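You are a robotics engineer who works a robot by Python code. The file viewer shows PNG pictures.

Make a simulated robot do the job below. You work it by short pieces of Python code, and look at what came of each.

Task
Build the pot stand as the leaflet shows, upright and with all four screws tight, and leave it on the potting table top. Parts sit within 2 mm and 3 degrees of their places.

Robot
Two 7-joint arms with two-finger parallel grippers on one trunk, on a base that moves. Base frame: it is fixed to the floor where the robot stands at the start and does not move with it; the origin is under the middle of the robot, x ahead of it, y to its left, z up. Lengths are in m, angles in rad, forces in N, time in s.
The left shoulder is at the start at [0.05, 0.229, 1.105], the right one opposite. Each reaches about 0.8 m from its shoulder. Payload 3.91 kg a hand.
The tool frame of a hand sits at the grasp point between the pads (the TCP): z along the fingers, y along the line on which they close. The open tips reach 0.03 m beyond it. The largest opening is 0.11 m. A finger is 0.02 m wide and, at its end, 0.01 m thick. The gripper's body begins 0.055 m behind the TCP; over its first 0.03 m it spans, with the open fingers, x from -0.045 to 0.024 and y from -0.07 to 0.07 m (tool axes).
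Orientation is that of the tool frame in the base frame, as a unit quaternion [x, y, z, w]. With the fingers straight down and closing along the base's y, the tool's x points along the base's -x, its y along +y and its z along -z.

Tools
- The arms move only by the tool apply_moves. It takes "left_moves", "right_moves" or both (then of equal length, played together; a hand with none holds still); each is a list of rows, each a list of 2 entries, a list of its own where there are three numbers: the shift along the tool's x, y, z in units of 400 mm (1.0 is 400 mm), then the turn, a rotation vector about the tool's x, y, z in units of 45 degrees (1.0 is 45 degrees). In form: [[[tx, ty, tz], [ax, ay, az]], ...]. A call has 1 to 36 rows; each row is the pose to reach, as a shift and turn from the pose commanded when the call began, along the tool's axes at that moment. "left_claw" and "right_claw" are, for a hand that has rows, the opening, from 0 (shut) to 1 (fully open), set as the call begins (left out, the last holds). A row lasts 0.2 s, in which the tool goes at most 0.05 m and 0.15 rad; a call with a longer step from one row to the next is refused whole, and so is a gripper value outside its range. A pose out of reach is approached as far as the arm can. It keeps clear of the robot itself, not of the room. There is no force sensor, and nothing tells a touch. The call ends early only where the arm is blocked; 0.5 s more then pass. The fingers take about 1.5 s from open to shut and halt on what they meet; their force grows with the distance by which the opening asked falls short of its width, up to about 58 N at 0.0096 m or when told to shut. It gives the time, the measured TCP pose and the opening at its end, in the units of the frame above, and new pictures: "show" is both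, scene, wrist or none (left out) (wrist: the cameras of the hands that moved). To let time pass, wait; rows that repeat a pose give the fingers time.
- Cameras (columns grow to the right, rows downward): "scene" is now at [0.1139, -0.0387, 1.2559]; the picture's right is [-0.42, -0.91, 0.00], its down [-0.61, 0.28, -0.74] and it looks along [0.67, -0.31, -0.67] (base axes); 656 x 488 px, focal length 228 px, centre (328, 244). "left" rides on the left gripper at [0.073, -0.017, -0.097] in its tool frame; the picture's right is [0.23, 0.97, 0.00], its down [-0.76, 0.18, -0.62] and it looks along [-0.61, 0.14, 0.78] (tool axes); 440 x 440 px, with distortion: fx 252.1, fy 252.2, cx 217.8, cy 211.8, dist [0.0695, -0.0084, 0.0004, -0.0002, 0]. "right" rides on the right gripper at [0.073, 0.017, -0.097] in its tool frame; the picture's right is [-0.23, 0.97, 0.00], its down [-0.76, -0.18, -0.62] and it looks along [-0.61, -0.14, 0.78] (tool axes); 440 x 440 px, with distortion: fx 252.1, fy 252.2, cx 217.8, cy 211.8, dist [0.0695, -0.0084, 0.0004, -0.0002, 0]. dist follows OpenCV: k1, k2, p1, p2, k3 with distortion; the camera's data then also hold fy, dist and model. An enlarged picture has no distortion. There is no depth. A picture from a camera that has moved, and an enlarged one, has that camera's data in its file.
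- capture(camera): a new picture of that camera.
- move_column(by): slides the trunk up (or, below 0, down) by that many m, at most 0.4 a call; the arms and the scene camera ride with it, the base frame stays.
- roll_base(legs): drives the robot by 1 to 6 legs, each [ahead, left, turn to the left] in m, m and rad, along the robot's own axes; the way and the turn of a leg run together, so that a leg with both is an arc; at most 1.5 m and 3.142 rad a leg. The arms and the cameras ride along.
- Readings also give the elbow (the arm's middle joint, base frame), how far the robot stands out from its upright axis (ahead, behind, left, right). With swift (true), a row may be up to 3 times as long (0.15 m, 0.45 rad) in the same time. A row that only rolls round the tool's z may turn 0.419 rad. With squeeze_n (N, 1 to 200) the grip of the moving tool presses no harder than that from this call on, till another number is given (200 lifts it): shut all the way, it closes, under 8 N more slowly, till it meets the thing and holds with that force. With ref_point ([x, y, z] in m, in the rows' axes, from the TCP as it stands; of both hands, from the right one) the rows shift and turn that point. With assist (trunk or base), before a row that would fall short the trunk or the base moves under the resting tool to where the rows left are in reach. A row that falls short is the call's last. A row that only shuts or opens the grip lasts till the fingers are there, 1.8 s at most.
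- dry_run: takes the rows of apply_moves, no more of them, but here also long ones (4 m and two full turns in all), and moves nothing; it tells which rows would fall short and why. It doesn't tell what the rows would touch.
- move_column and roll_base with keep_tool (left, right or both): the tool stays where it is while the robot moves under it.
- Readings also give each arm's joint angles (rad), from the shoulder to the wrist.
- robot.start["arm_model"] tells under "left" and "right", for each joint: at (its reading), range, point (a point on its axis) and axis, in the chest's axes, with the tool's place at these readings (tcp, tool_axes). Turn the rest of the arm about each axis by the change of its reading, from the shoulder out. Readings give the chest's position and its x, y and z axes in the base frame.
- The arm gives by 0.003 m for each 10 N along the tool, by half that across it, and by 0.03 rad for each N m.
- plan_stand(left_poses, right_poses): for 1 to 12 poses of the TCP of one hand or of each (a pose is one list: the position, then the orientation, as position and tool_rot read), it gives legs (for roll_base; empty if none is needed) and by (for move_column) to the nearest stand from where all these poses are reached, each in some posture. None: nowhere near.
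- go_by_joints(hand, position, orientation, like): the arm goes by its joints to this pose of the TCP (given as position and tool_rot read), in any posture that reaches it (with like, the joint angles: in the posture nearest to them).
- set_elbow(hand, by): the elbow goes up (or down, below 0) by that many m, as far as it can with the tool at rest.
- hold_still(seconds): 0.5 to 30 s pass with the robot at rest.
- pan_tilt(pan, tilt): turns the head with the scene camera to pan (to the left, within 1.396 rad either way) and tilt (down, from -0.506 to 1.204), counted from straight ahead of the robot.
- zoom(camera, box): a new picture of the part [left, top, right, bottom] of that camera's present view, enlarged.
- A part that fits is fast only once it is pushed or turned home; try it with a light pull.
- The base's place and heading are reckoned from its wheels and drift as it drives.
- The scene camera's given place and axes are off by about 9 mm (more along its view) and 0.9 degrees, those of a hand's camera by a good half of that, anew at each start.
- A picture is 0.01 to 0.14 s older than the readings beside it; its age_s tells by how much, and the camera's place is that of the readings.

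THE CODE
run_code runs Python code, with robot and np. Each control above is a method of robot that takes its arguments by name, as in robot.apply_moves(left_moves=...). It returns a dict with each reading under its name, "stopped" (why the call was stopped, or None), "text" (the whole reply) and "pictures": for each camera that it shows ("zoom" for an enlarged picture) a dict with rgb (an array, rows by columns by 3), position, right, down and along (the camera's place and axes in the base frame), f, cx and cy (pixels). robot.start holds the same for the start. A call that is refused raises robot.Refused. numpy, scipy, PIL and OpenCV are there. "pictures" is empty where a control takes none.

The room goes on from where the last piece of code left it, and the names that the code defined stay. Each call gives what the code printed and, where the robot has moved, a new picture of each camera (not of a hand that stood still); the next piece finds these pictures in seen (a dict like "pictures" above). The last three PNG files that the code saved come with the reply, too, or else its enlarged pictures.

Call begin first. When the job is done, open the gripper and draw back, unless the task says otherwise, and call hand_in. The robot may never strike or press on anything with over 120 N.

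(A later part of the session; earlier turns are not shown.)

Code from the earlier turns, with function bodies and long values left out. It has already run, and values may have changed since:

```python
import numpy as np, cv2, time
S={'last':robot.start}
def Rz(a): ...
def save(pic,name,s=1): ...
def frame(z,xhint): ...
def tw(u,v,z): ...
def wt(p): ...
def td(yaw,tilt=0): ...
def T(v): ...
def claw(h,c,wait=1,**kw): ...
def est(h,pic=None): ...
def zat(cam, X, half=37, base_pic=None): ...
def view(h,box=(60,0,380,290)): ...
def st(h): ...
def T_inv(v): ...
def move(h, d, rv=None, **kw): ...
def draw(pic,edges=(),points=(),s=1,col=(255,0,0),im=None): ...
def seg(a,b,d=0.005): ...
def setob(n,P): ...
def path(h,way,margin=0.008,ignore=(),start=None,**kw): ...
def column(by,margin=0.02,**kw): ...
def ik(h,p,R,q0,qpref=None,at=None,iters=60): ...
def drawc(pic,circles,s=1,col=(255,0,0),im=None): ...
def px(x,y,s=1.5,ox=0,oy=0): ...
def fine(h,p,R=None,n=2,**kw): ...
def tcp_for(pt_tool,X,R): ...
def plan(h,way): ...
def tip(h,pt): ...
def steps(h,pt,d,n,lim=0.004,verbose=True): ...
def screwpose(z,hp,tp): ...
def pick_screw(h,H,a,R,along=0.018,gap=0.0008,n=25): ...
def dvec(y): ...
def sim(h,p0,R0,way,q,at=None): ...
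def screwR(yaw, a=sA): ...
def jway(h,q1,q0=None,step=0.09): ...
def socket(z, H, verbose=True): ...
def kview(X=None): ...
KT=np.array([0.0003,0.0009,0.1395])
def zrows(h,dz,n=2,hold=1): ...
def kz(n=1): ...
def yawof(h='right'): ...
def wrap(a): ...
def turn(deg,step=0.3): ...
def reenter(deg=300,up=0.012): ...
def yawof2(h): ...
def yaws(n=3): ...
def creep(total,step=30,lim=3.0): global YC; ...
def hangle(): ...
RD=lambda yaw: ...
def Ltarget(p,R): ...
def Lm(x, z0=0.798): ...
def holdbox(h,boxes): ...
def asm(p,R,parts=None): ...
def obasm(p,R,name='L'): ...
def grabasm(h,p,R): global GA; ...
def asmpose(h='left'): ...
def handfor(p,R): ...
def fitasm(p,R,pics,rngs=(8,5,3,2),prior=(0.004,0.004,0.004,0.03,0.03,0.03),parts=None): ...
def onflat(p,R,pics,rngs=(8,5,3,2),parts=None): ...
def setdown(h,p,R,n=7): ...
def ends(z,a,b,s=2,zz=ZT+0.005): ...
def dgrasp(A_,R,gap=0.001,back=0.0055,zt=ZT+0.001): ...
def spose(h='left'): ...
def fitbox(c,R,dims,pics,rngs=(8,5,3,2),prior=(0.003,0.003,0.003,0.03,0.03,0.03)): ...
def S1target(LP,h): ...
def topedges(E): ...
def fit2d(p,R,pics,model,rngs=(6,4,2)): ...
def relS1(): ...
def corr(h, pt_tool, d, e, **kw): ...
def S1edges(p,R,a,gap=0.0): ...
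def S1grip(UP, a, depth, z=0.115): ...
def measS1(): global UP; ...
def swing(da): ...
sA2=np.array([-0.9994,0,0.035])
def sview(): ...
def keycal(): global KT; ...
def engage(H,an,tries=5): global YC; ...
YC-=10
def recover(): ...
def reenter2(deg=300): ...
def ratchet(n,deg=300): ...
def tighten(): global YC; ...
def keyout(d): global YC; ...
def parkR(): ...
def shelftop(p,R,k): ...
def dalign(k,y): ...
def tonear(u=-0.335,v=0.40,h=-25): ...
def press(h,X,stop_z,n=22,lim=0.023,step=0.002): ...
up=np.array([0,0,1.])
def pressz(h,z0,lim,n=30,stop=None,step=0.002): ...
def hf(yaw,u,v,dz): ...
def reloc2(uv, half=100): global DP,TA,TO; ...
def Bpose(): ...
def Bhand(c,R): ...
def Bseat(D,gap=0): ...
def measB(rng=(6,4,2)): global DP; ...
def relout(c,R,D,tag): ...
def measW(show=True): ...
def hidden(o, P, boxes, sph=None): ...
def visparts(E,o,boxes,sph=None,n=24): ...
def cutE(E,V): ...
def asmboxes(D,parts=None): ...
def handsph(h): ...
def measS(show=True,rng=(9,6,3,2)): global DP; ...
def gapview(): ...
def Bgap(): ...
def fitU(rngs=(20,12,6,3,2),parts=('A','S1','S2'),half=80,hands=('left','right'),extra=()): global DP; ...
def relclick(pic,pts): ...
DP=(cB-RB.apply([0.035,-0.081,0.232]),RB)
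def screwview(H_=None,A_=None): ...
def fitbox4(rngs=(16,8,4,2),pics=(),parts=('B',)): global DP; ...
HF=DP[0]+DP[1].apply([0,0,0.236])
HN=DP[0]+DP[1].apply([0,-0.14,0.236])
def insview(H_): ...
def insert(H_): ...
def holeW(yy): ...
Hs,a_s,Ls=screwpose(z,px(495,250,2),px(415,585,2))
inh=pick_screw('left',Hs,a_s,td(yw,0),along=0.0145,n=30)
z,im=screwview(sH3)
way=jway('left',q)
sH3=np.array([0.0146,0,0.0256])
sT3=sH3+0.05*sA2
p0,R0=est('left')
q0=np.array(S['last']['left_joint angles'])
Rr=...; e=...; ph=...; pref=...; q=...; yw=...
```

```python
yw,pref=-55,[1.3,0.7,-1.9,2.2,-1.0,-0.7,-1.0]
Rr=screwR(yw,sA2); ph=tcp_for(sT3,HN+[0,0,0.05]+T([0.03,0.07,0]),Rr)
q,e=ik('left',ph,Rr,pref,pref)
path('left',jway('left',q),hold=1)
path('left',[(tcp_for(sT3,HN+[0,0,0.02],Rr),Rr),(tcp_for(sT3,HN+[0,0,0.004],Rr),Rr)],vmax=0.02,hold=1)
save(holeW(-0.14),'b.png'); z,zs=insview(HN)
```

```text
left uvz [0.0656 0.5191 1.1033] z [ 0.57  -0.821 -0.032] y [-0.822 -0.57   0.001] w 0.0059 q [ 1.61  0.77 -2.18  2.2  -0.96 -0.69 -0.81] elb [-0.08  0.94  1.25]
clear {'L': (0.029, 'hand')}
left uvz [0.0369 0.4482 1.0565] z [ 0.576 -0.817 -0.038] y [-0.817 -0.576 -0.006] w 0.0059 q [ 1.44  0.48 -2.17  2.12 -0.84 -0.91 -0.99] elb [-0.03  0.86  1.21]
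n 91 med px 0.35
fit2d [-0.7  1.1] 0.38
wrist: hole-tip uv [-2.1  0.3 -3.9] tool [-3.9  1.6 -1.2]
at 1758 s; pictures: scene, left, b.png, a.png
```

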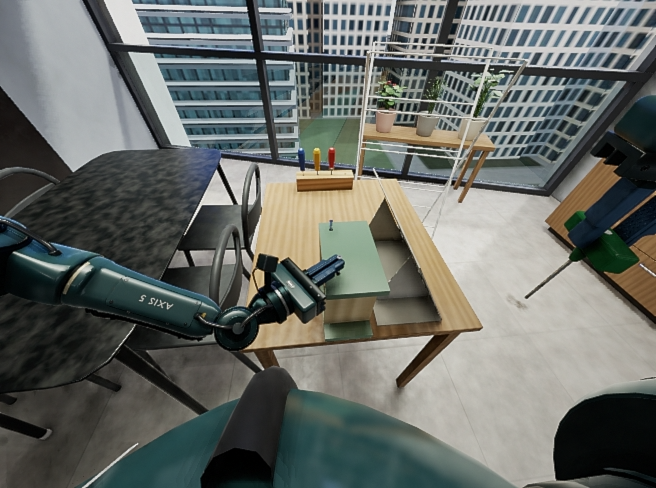

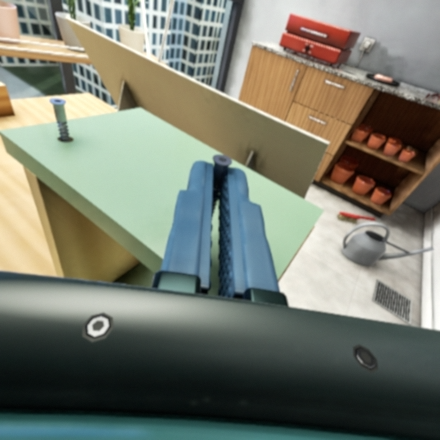

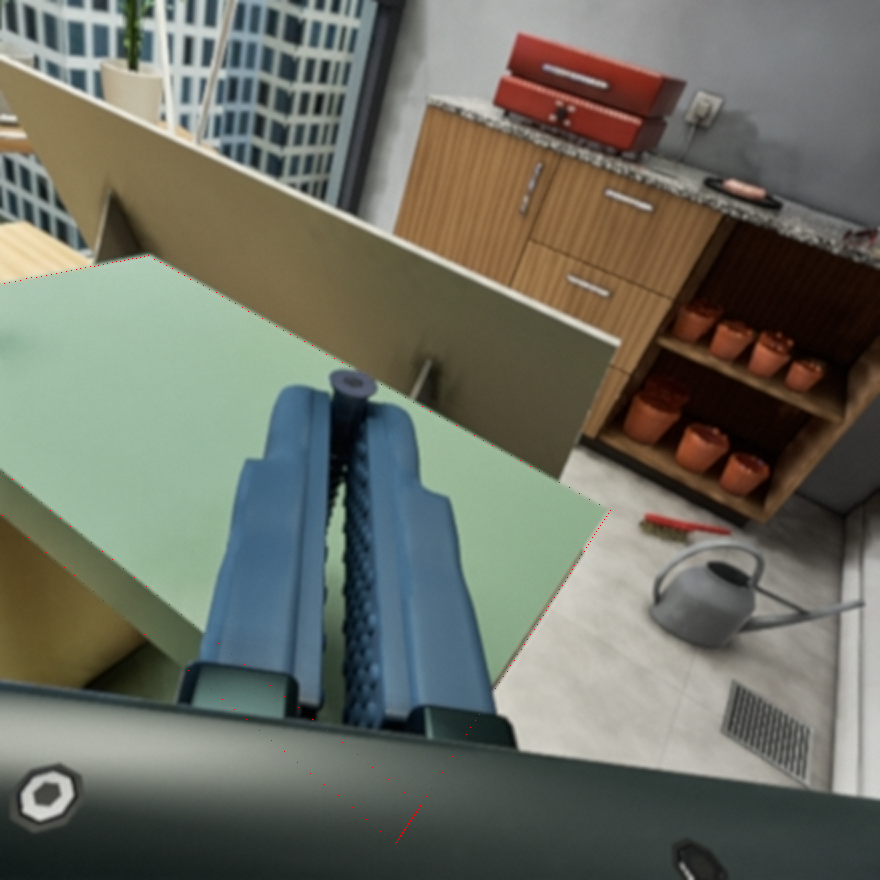

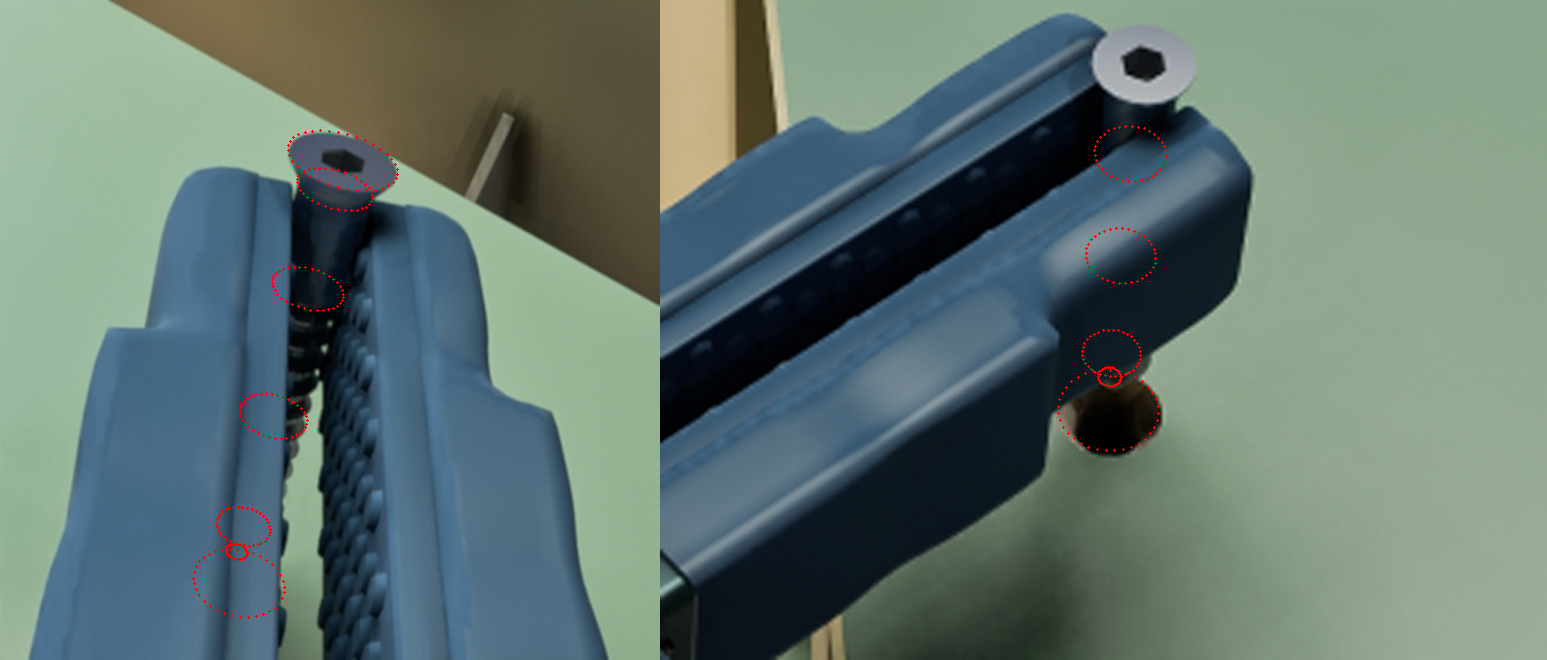

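```python
move('left',[-0.0020,0.0004,-0.002],quiet=True,hold=1,margin=-1); holeW(-0.14)
dev=steps('left',sT3,[0,0,-0.0025],11,lim=0.003)
print('depth %.1f'%((HN[2]-tip('left',sT3)[2])*1e3),S['last']['left_grip_width']); z,zs=insview(HN)
```

```text
n 91 med px 0.19
fit2d [-2.6  0.9] 0.1
wrist: hole-tip uv [-1.2  0.6 -2.6] tool [-2.6  0.7 -1.1]
0 [0.0513 0.4276 1.0151] dev mm [ 1.3  0.8 -1.3]
1 [0.0504 0.4265 1.0127] dev mm [ 0.5 -0.3 -1.1]
2 [0.0501 0.4254 1.0106] dev mm [ 0.2 -1.4 -0.7]
3 [0.0506 0.4265 1.0093] dev mm [ 0.7 -0.3  0.5]
4 [0.0515 0.4266 1.0053] dev mm [ 1.5 -0.3 -1.1]
5 [0.0504 0.427  1.0032] dev mm [ 0.5  0.2 -0.7]
6 [0.0516 0.4264 1.0004] dev mm [ 1.6 -0.4 -0.9]
7 [0.0509 0.4266 0.9979] dev mm [ 1.  -0.2 -1. ]
8 [0.0511 0.4269 0.9957] dev mm [ 1.1  0.  -0.7]
9 [0.0509 0.427  0.9948] dev mm [1.  0.1 0.9]
10 [0.0515 0.4264 0.9946] dev mm [ 1.6 -0.4  3.2]
depth 21.7 0.0059
at 1765 s; pictures: scene, left, a.png
```

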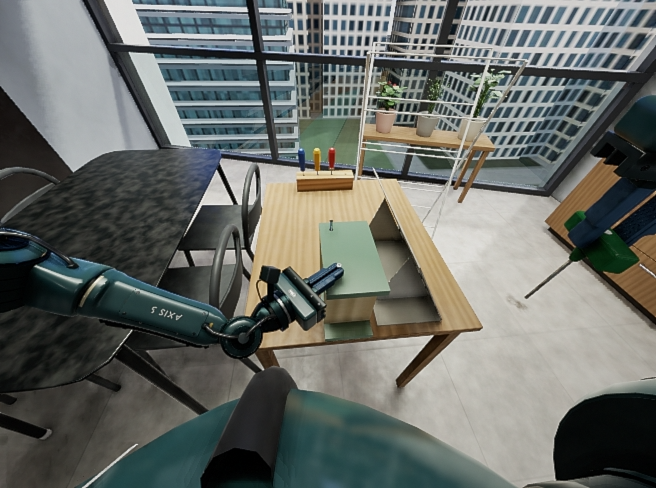

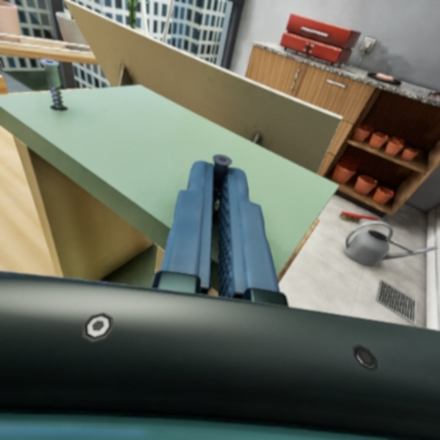

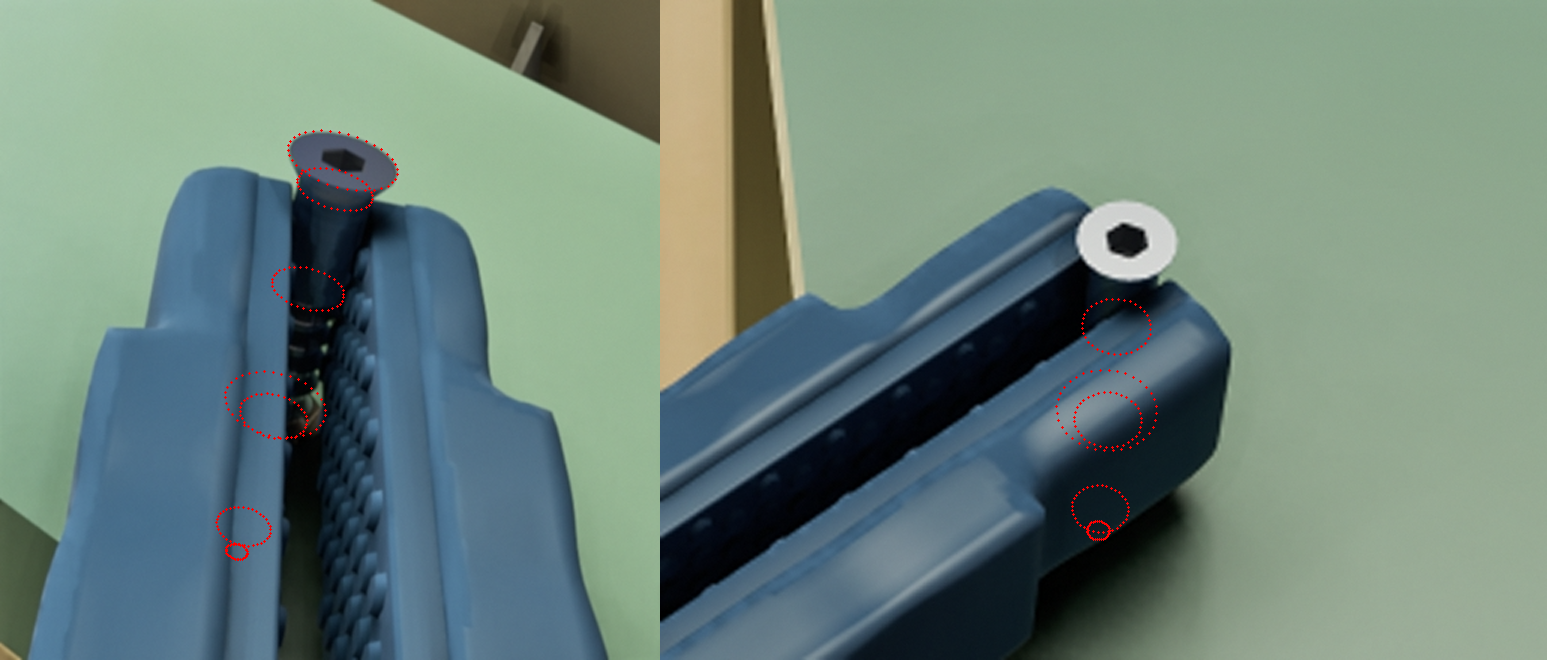

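```python
move('left',[0,0,0.003],quiet=True,hold=1,margin=-1)
claw('left',0.2,wait=2)
move('left',list(-dvec(-55)*0.035+[0,0,0.006]),vmax=0.012,quiet=True,margin=-1)
move('left',[0.0,0.06,0.01],vmax=0.03,quiet=True,hold=1,margin=-1)
setob('scr',np.concatenate([seg(wt(H_),wt(H_)+[0,0,0.03],0.005) for H_ in (HF,HN)]))
save(fitbox4(rngs=(5,3,2)),'b.png')
HF=DP[0]+DP[1].apply([0,0,0.236]); HN=DP[0]+DP[1].apply([0,-0.14,0.236])
save(np.concatenate([zat('scene',H_+[0,0,0.012],16)['rgb'] for H_ in (HF,HN)],1),'a.png')
def holdpose(pitch,zf=0.118,inside=0.04):
    Rh=DP[1]*frame([np.cos(np.radians(pitch)),0,-np.sin(np.radians(pitch))],[0,0,1])
    return DP[0]+DP[1].apply([-0.03+inside,-0.14,zf]),Rh
p0,R0=est('left'); q0=np.array(S['last']['left_joint angles'])
for pitch,ins in ((0,0.04),(15,0.03),(30,0.02)):
    ph,Rh=holdpose(pitch,inside=ins); print(pitch)
    qs=sim('left',p0,R0,[(ph+T([0,0.12,0.06]),Rh),(ph+T([0,0.085,0]),Rh),(ph,Rh)],q0)
```

```text
n 174 med px 0.5
fit2d [-0.7  0.9] 0.35
n 385 med px 0.45
fit2d [ 0.1 -0.2] -0.01
frame [0.1906 0.4266 0.7803] -89.98
0
  start [ 1.34  0.85 -2.17  2.24 -1.16 -0.75 -0.91] end [ 1.18  0.2  -2.31  1.19 -2.17 -0.92  0.28] margin 0.14 min|q6| 0.62 maxstep 0.21 err 0.000 {'chair': (0.024, 'hand'), 'L': (-0.001, 'finger')}
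15
  start [ 1.34  0.85 -2.17  2.24 -1.16 -0.75 -0.91] end [ 1.35  0.24 -2.37  1.39 -2.13 -0.64  0.29] margin 0.02 min|q6| 0.51 maxstep 0.19 err 0.000 {'chair': (0.052, 'hand'), 'L': (-0.001, 'finger')}
30
  start [ 1.34  0.85 -2.17  2.24 -1.16 -0.75 -0.91] end [ 1.47  0.24 -2.38  1.52 -2.23 -0.35  0.43] margin 0.00 min|q6| 0.33 maxstep 0.21 err 0.025 {'L': (-0.001, 'finger'), 'scr': (0.04, 'hand')}
at 1768 s; pictures: scene, left, b.png, a.png
```

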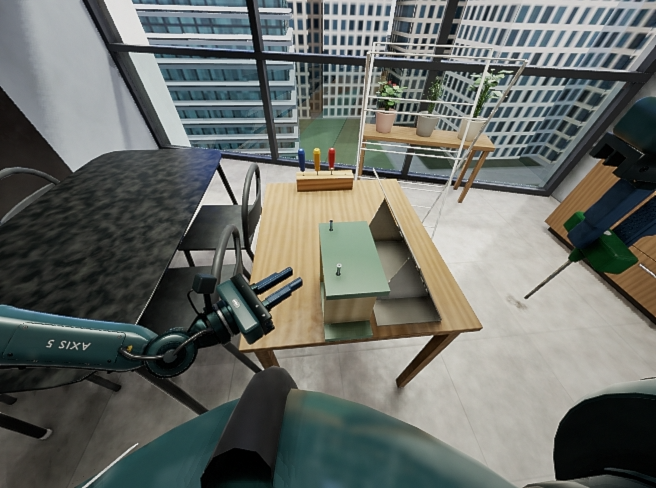

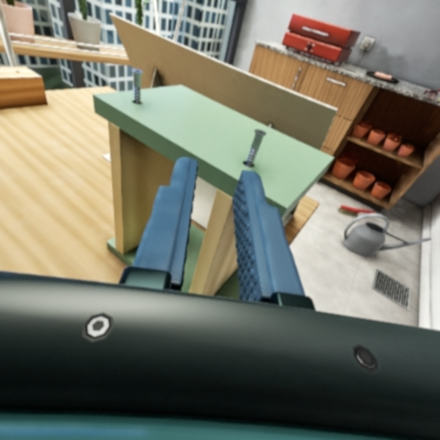

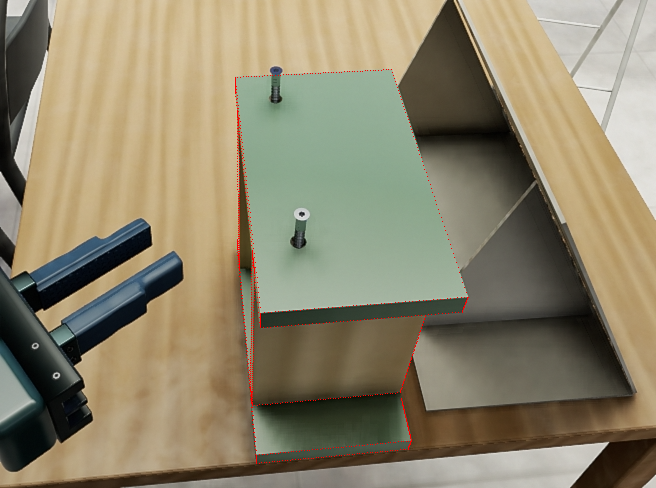

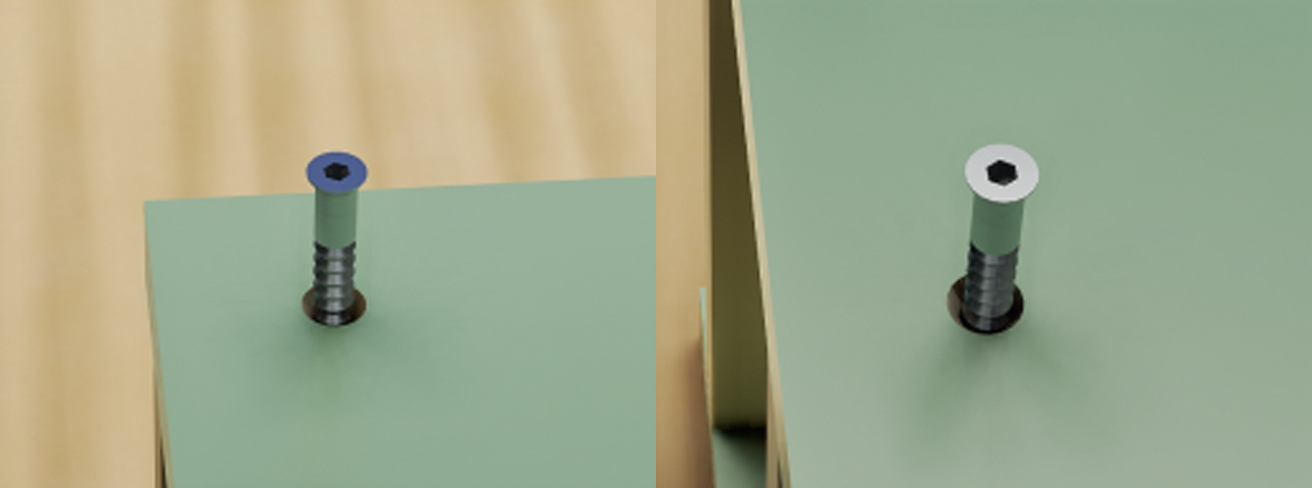

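```python
ph,Rh=holdpose(0,inside=0.04)
way=[(ph+T([-0.02,0.125,0.10]),Rz(18)*Rh),(ph+T([0,0.10,0.05]),Rh)]
plan('left',way+[(ph+T([0,0.02,0.045]),Rh),(ph,Rh)])
path('left',way,vmax=0.03,wmax=0.08,claw=0.42,hold=1)
z=view('left',(40,0,400,360)); D=fit2d(*DP,[z],lambda p,R:asm(p,R,['S1','S2','A']),rngs=(6,4,2)); save(draw(z,asm(*D),s=2),'a.png')
```

```text
end q [ 1.18  0.2  -2.31  1.19 -2.17 -0.93  0.28] min margin 0.17 elb [-0.03  0.78  1.13]
every row is in reach {'chair': (0.048, 'hand'), 'L': (-0.001, 'finger')}
clear {'chair': (0.048, 'hand'), 'L': (0.035, 'finger')}
left uvz [0.0498 0.5162 0.949 ] z [-0.004 -1.    -0.003] y [-1.     0.004  0.004] w 0.0456 q [ 1.32  0.52 -2.3   1.48 -2.34 -0.93  0.36] elb [-0.05  0.87  1.18]
n 197 med px 0.36
fit2d [ 0.1 -0.2] 0.01
at 1770 s; pictures: scene, left, a.png
```

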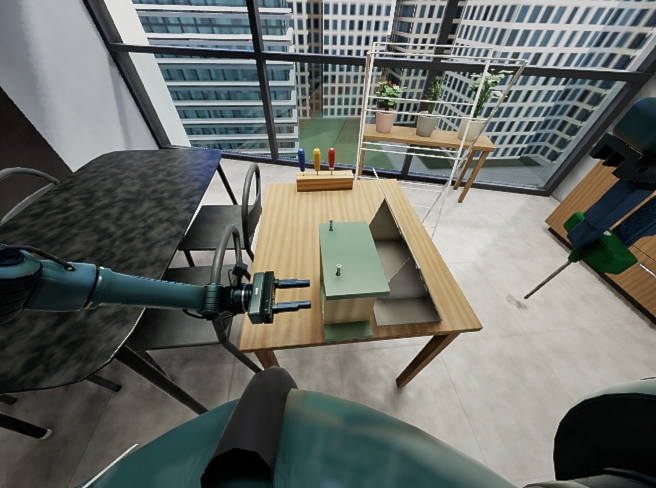

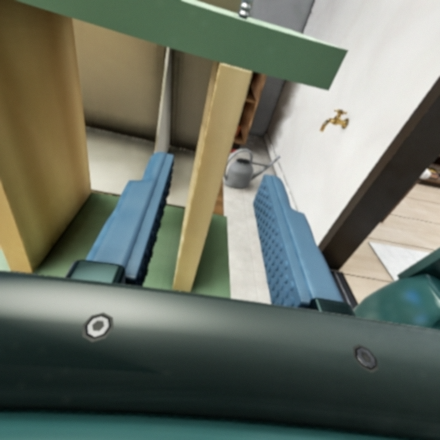

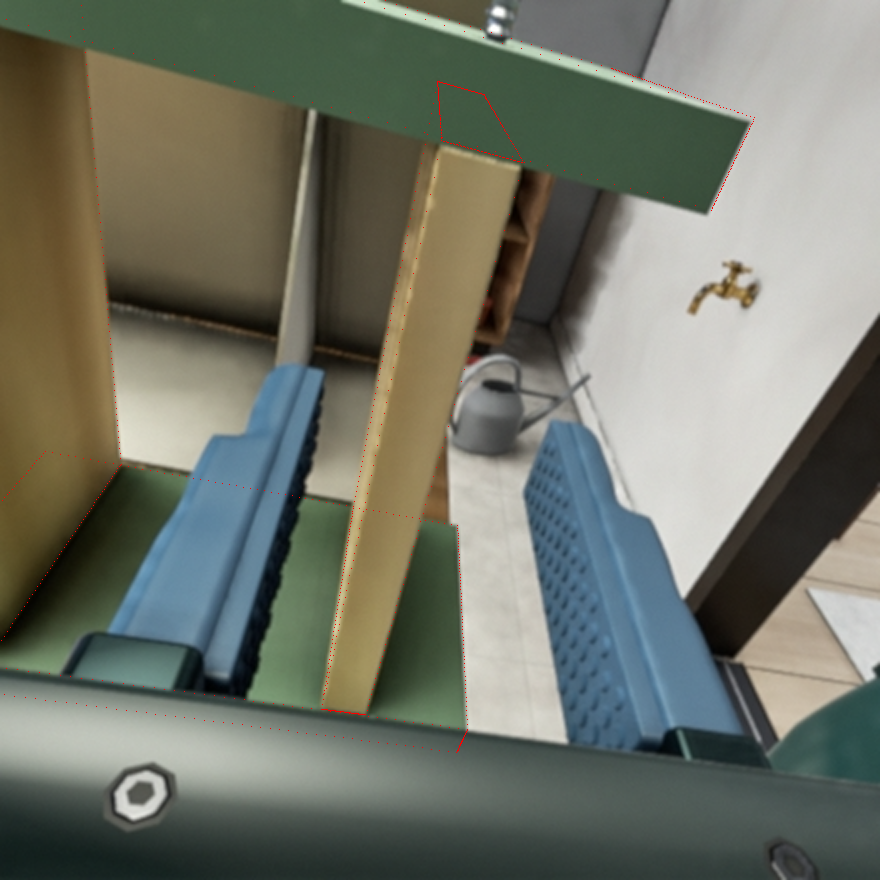

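```python
path('left',[(ph+T([0,0.02,0.04]),Rh),(ph,Rh)],vmax=0.015,ignore=('L',),quiet=True)
fine('left',ph,Rh,ignore=('L',))
r=claw('left',0,squeeze_n=200); print('w',r['left_grip_width'])
save(fitbox4(rngs=(5,3,2)),'b.png')
HF=DP[0]+DP[1].apply([0,0,0.236]); HN=DP[0]+DP[1].apply([0,-0.14,0.236])
st('right')
RK=td(20,0); pk=tcp_for(KT,HF+[0,0,0.028+0.035],RK)
way=[(tw(0.05,0.30,1.27),td(10,0)),(pk+[0,0,0.03],RK),(pk,RK)]
plan('right',way)
```

```text
left uvz [0.0492 0.4163 0.8992] z [-0.007 -1.    -0.003] y [-1.     0.007  0.004] w 0.0456 q [ 1.14  0.23 -2.22  1.2  -2.28 -0.88  0.33] elb [-0.04  0.79  1.12]
w 0.018
n 175 med px 0.55
fit2d [-0.2  0. ] -0.12
n 332 med px 0.43
fit2d [0.1 0. ] -0.09
frame [0.1905 0.4266 0.7803] -90.18
right uvz [-0.0939  0.1752  1.264 ] z [ 0.007  0.002 -1.   ] y [0.34  0.94  0.004] w 0.0207 q [ 2.59  1.4  -1.88  2.22 -0.99  2.   -1.87] elb [-0.27 -0.03  1.32]
  end q [ 2.01  0.22 -1.87  1.07 -1.1   1.62 -2.7 ] min margin 0.05 elb [-0.03  0.23  1.39]
every row is in reach {'L': (0.058, 'held'), 'scr': (0.028, 'held')}
at 1775 s; pictures: scene, left, b.png
```

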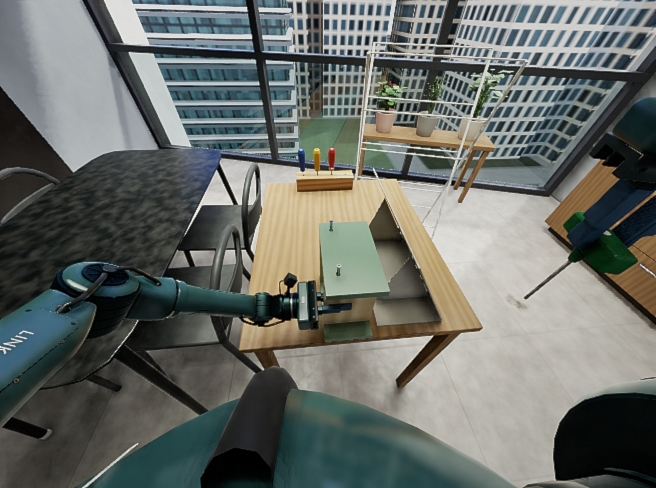

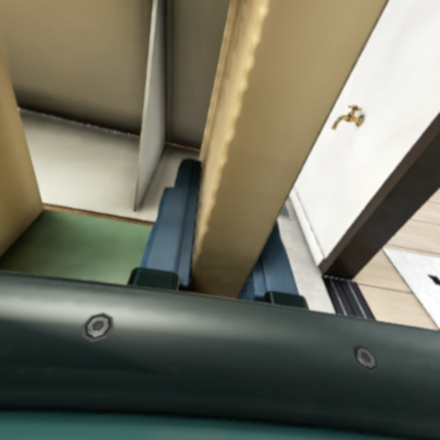

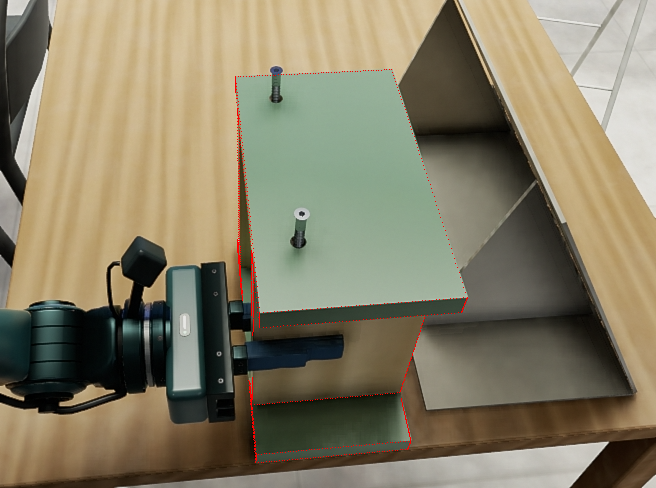

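```python
path('right',way,vmax=0.035,hold=1)
s=keycal(); print(KT)
H=HF+[0,0,0.0283]; z=zat('scene',H,14)
C,an,sc=socket(z,H); save(drawc(z,[(C,up,0.005),(HF,up,0.0052)]),'a.png'); st('right')
```

```text
clear {'L': (0.058, 'held'), 'scr': (0.028, 'held')}
right uvz [0.1915 0.4279 1.2201] z [ 0.002  0.003 -1.   ] y [-0.342  0.94   0.003] w 0.0207 q [ 2.01  0.22 -1.84  1.06 -1.12  1.63 -2.69] elb [-0.03  0.22  1.38]
dx [-2.2  0.7 -2.1  1.2 -0.6  0.7 -0.8 -0.4] tool xy, common uv [ 0.87 -0.05 -1.41  0.57]
[0.001  0.0001 0.1395]
socket [0.1911 0.4271 1.0446] angle 6 score 0.98
right uvz [0.1918 0.4263 1.2187] z [-0.003 -0.001 -1.   ] y [-0.341  0.94   0.001] w 0.0207 q [ 1.91  0.24 -1.66  1.06 -1.28  1.72 -2.66] elb [-0.02  0.22  1.36]
at 1787 s; pictures: scene, right, left, a.png
```

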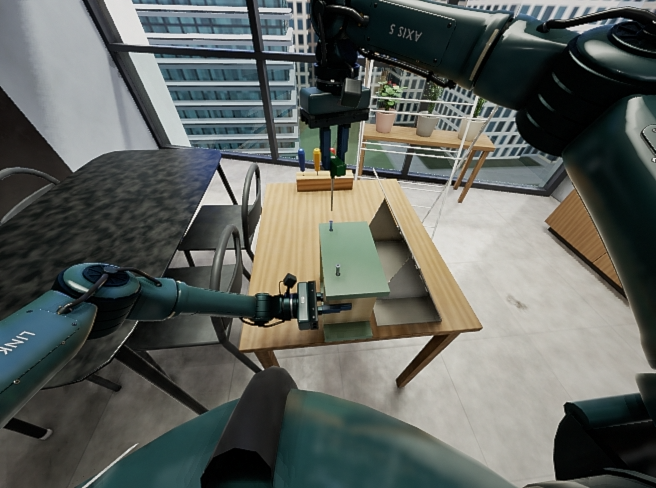

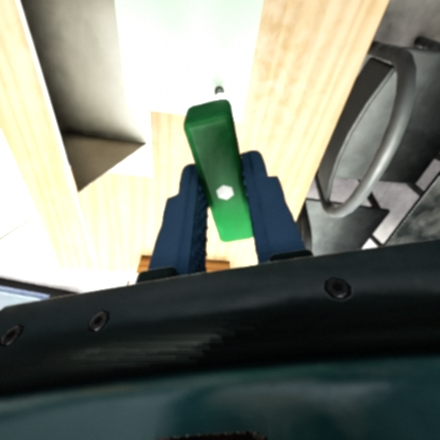

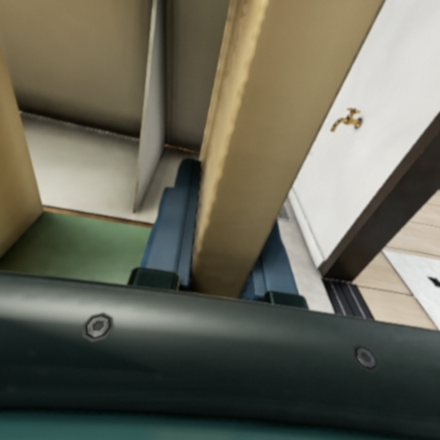

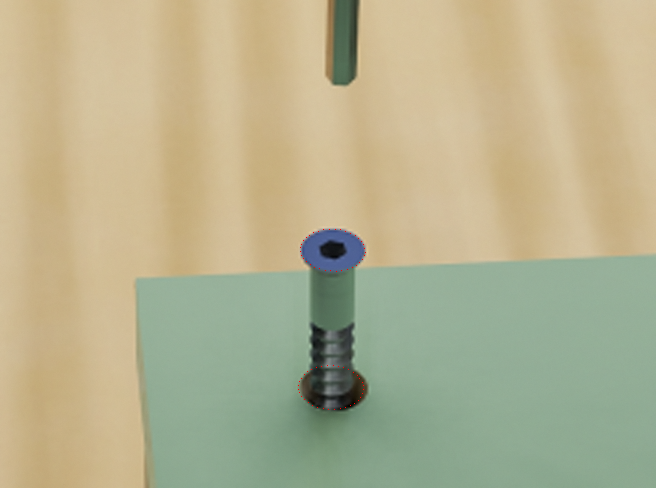

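```python
KOFF=np.array([0.0013,-0.0005,0]); H=C.copy()
ok=engage(H,an); print(ok,YC,kz(),yawof()); save(kview(H),'a.png'); st('right')
```

```text
right uvz [0.1937 0.4269 1.1869] z [-0.002 -0.001 -1.   ] y [-0.106  0.994 -0.001] w 0.0207 q [ 1.86  0.25 -1.69  1.1  -1.3   1.66 -2.4 ] elb [-0.02  0.22  1.35]
  aim [-2.1 -0.5  0.1]
  aim [ 0.7 -0.1  0.7]
tip [0.1903 0.4267 1.0424] depth 2.2
True 6 [0.1903 0.4267 1.0424] 6.016143322526433
right uvz [0.1912 0.4268 1.1816] z [ 0.    -0.001 -1.   ] y [-0.105  0.994 -0.001] w 0.0207 q [ 1.86  0.26 -1.69  1.12 -1.3   1.65 -2.39] elb [-0.02  0.21  1.35]
at 1791 s; pictures: scene, right, a.png
```

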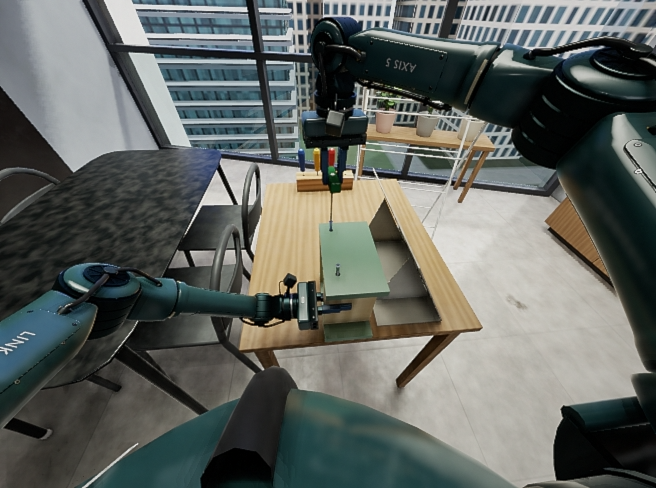

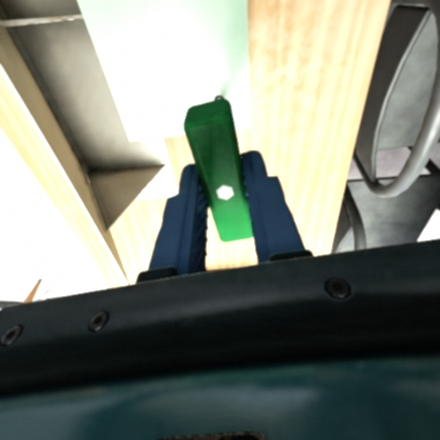

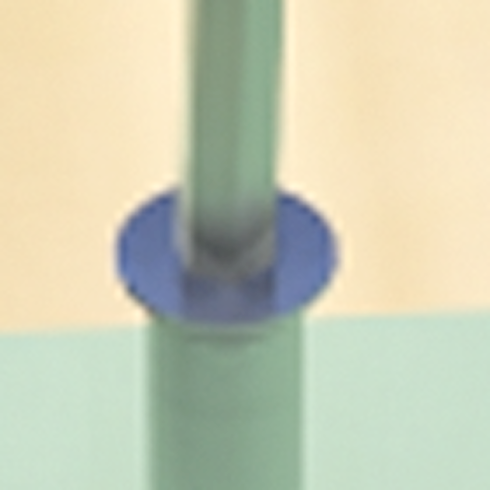

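```python
ok=ratchet(2); print(ok)
k=tip('right',KT); save(zat('scene',k-[0,0,0.008],14)['rgb'],'a.png')
```

```text
0 tip [0.1912 0.4256 1.0414] adv 1.0 lag 0.6 q7 2.672 left -90.0 STOP
False
at 1795 s; pictures: scene, right, left, a.png
```

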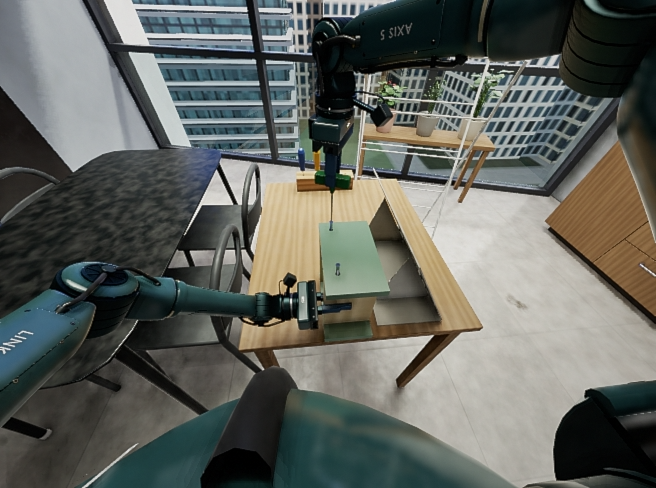

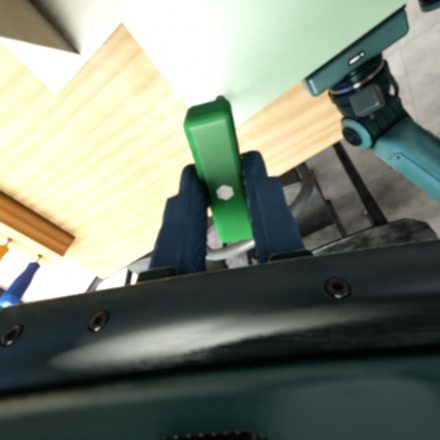

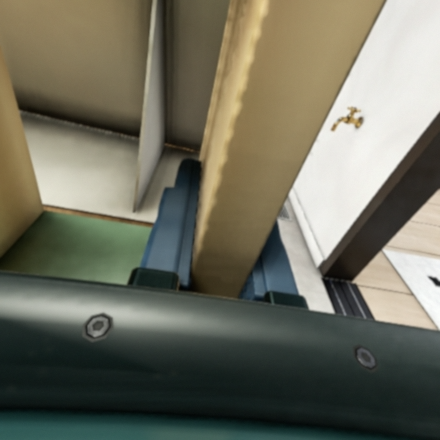

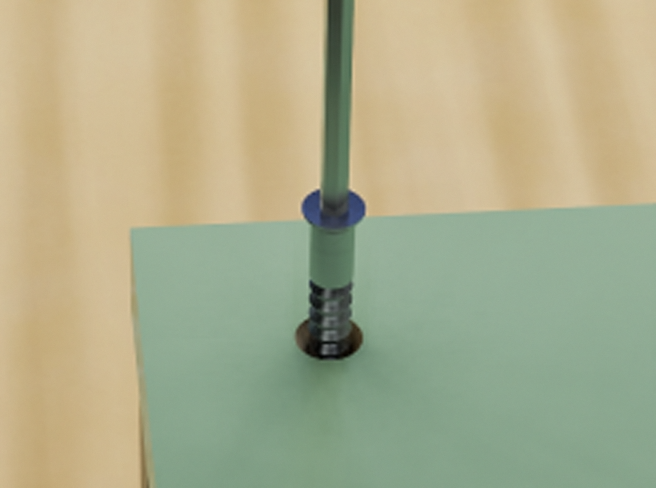

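```python
e=reenter2(300); print('re %.1f'%(e*1e3))
if e<0.0014: ok=ratchet(3); print(ok)
k=tip('right',KT); save(zat('scene',k-[0,0,0.008],14)['rgb'],'a.png'); st('right')
```

```text
socket [0.1903 0.426  1.0436] angle 12 score 0.93
  recover d [ 2.4 -2.5  0. ] angle diff 6
socket [0.1992 0.4241 1.0441] angle 4 score 0.68
  recover d [ 4.  -1.3  0. ] angle diff -2
re 2.7
right uvz [0.195  0.4234 1.1895] z [-0.007  0.005 -1.   ] y [-0.104  0.995  0.005] w 0.0207 q [ 1.86  0.26 -1.67  1.09 -1.3   1.68 -2.41] elb [-0.02  0.21  1.34]
at 1805 s; pictures: scene, right, left, a.png
```

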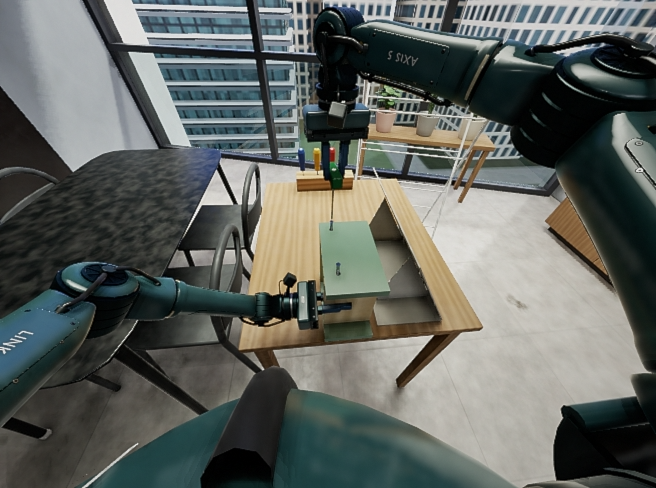

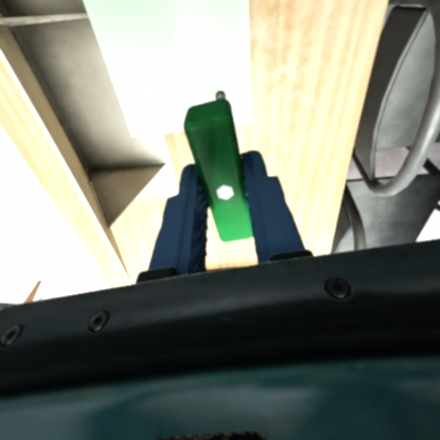

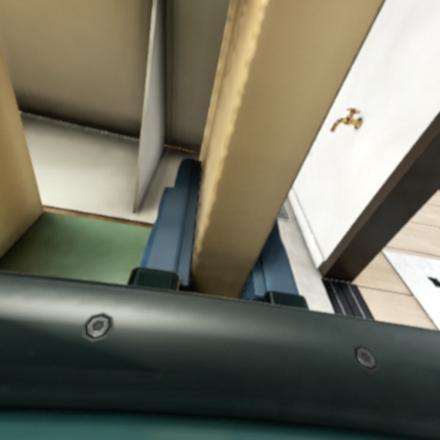

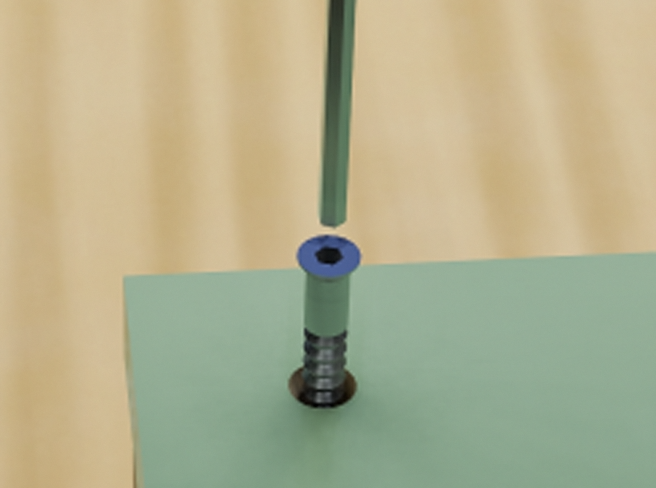

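```python
def reseat(H0,h,lift=0.012):
    global H
    if lift: zrows('right',-lift)
    z=zat('scene',H0+[0,0,h],14)
    Hh,dia,e_=None,None,None
    C,an,sc=socket(z,H0+[0,0,h]); save(drawc(z,[(C,up,0.005),(H0,up,0.0052)]),'b.png')
    print('lean',(T_inv(C-H0)*1e3).round(1)); H=C.copy()
    if sc<0.8: return False
    return engage(H,an)
ok=reseat(HF,0.0266); print(ok,YC,kz(),yawof()); save(kview(H),'a.png')
```

```text
socket [0.1911 0.4256 1.0429] angle 8 score 0.98
lean [ 0.6 -1.  26.6]
right uvz [0.1933 0.4247 1.1865] z [ 0.001 -0.006 -1.   ] y [-0.138  0.99  -0.006] w 0.0207 q [ 1.87  0.26 -1.7   1.11 -1.3   1.66 -2.43] elb [-0.02  0.22  1.35]
  aim [-0.2  1.2 -1.1]
  aim [-0.   0.  -1.3]
tip [0.1923 0.4254 1.0441] depth -1.2
  aim [-1.8  0.1  0.1]
  aim [ 1.2 -0.4 -1. ]
tip [0.193  0.4252 1.0437] depth -0.8
  aim [1.  0.1 1.3]
  aim [1.1 0.2 0.5]
tip [0.1925 0.4254 1.0439] depth -1.0
  aim [-2.5 -0.1  0.5]
  aim [ 0.2 -0.7  0.6]
tip [0.1923 0.4247 1.0441] depth -1.2
  aim [0.5 0.9 0.2]
  aim [-2.2  0.1  0.3]
tip [0.1907 0.4257 1.0402] depth 2.7
True 8 [0.1907 0.4257 1.0402] 7.9680416684225115
at 1828 s; pictures: scene, right, b.png, a.png
```

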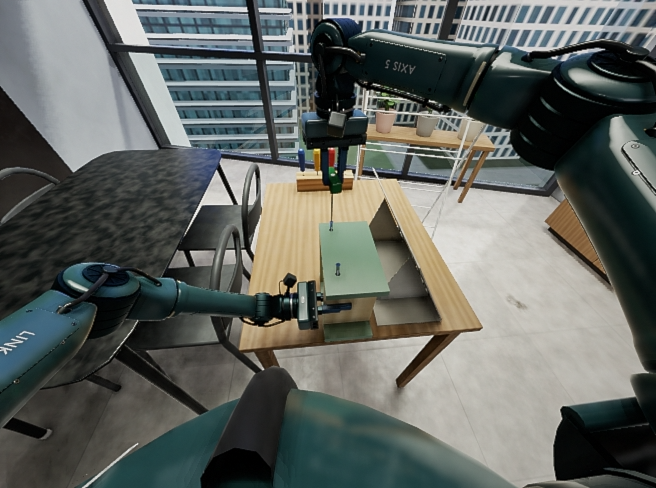

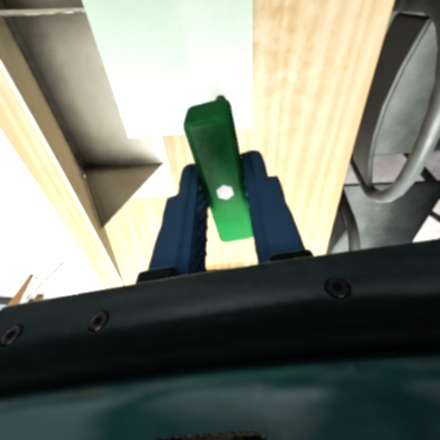

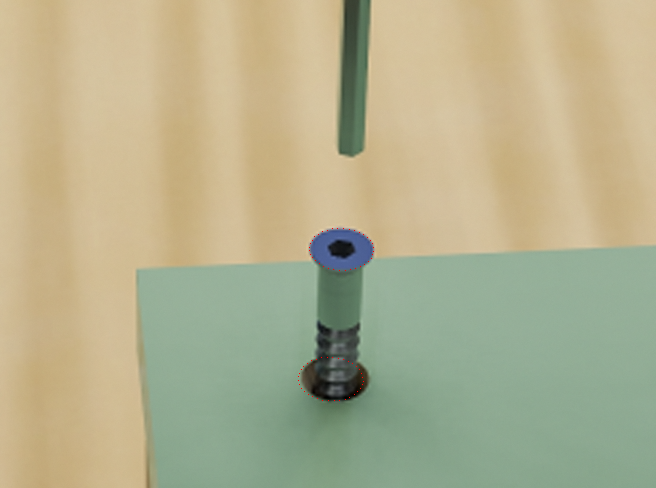

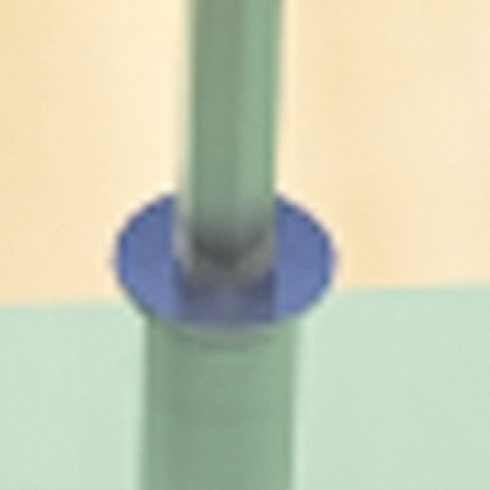

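```python
ok=ratchet(3); print(ok)
k=tip('right',KT); save(zat('scene',k-[0,0,0.008],14)['rgb'],'a.png'); st('right')
```

```text
0 tip [0.1913 0.426  1.0384] adv 1.8 lag 0.7 q7 2.651 left -90.2 re 0.2
1 tip [0.1912 0.426  1.036 ] adv 2.6 lag 0.5 q7 2.669 left -90.2 re -0.2
2 tip [0.1903 0.4253 1.0336] adv 2.2 lag 0.5 q7 2.679 left -90.2 re -0.1
True
right uvz [0.1919 0.4267 1.1726] z [ 0.002 -0.    -1.   ] y [-0.154  0.988 -0.   ] w 0.0207 q [ 1.82  0.27 -1.65  1.14 -1.35  1.66 -2.43] elb [-0.02  0.21  1.33]
at 1857 s; pictures: scene, right, left, a.png
```

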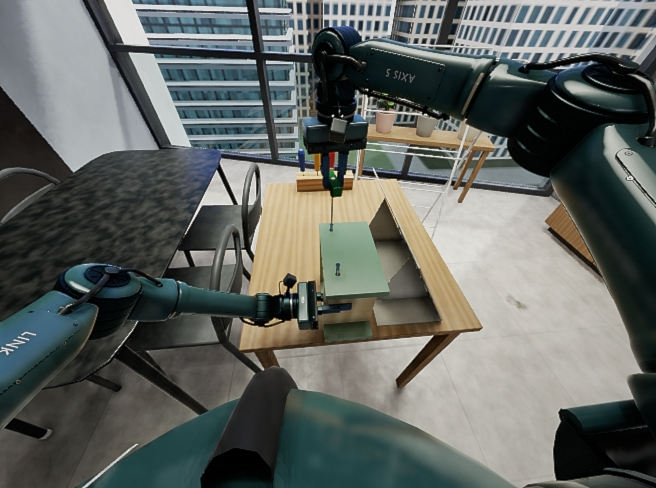

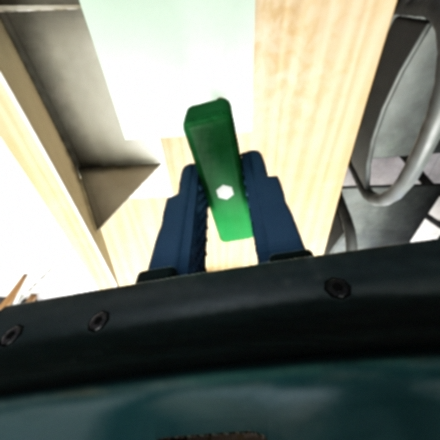

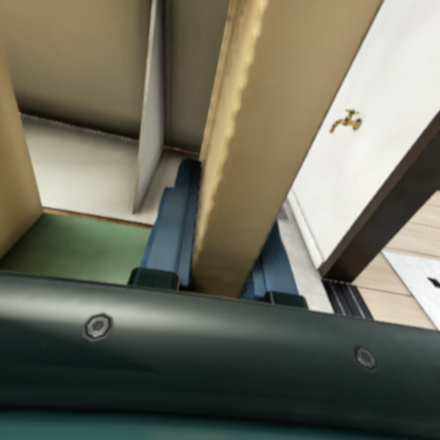

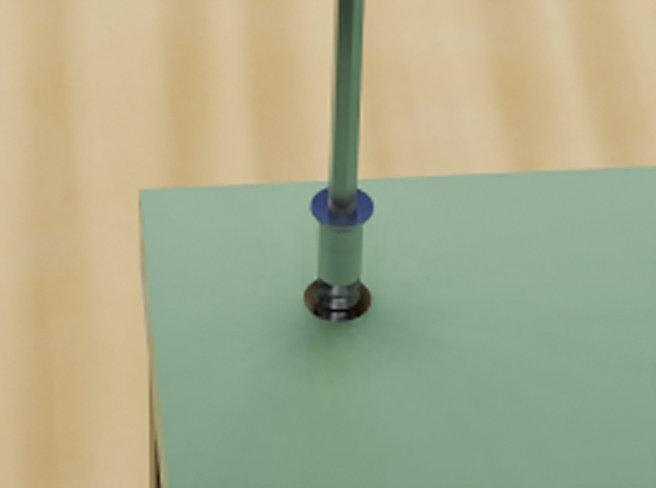

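```python
ok=ratchet(6); print(ok)
k=tip('right',KT); save(zat('scene',k,14)['rgb'],'a.png'); st('right')
```

```text
0 tip [0.1911 0.4254 1.0313] adv 2.2 lag 0.5 q7 2.679 left -90.3 re -0.1
1 tip [0.1904 0.4252 1.0284] adv 2.8 lag 0.5 q7 2.695 left -90.6 re 0.3
2 tip [0.1909 0.4254 1.0254] adv 3.3 lag 0.7 q7 2.695 left -90.5 re 1.0
3 tip [0.1909 0.4253 1.0232] adv 3.2 lag 0.8 q7 2.707 left -90.5 re 0.7
4 tip [0.1914 0.4244 1.021 ] adv 3.0 lag 1.0 q7 2.714 left -90.6 re 0.3
5 tip [0.1911 0.4249 1.0183] adv 3.0 lag 0.4 q7 2.723 left -90.7 re 0.2
True
right uvz [0.1905 0.426  1.1582] z [ 0.005 -0.009 -1.   ] y [-0.16   0.987 -0.009] w 0.0207 q [ 1.77  0.28 -1.62  1.16 -1.4   1.65 -2.42] elb [-0.01  0.21  1.32]
at 1914 s; pictures: scene, right, a.png
```

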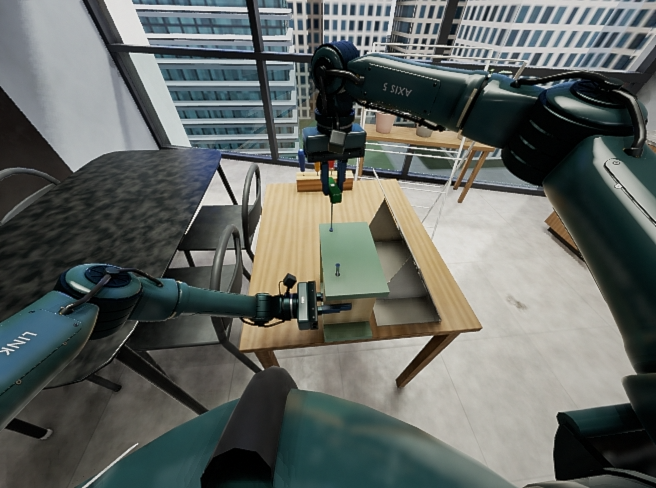

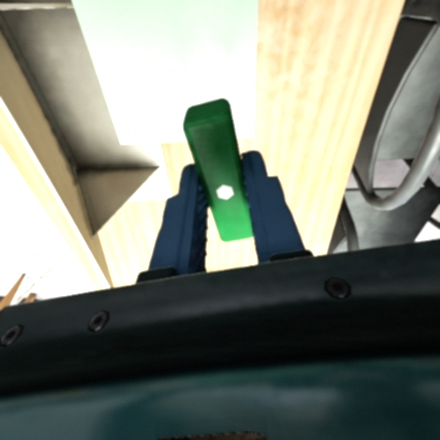

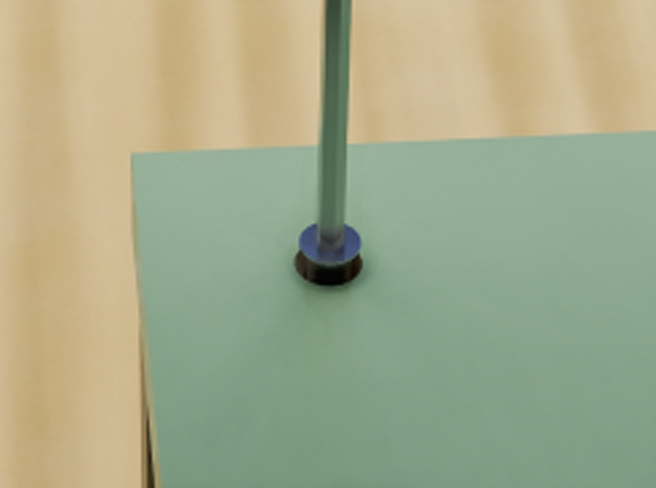

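```python
ok=ratchet(1); print(ok,YC,yawof())
if ok:
    d=tighten(); print('d',d)
k=tip('right',KT); save(zat('scene',k,14)['rgb'],'a.png')
```

```text
0 tip [0.1904 0.4249 1.0159] adv 2.6 lag 0.6 q7 2.738 left -90.8 re 0.6
True 8 9.06017009471633
20 lag 2.0 left -90.7 tip z 1.0159427765501912 w 0.0208 0.0175
40 lag 1.9 left -90.8 tip z 1.0161055547981477 w 0.0208 0.0175
60 lag 1.9 left -90.9 tip z 1.0160501565567885 w 0.0208 0.0175
80 lag 2.2 left -91.0 tip z 1.0157329309672185 w 0.0208 0.0175
100 lag 1.7 left -91.0 tip z 1.0152946966480083 w 0.0208 0.0175
120 lag 1.8 left -91.0 tip z 1.015447389764156 w 0.0208 0.0175
140 lag 1.8 left -91.0 tip z 1.0144745239497788 w 0.0208 0.0175
160 lag 1.9 left -91.0 tip z 1.0145275369174003 w 0.0208 0.0175
180 lag 1.8 left -90.9 tip z 1.0142688042225971 w 0.0208 0.0175
200 lag 2.1 left -91.0 tip z 1.0145744512725667 w 0.0208 0.0175
220 lag 2.1 left -91.0 tip z 1.0145256862978322 w 0.021 0.0175
240 lag 2.9 left -91.1 tip z 1.0142294480794334 w 0.021 0.0175
260 lag 4.0 left -92.4 tip z 1.0140779838900986 w 0.0226 0.0175
d 260
at 1936 s; pictures: scene, right, left, a.png
```

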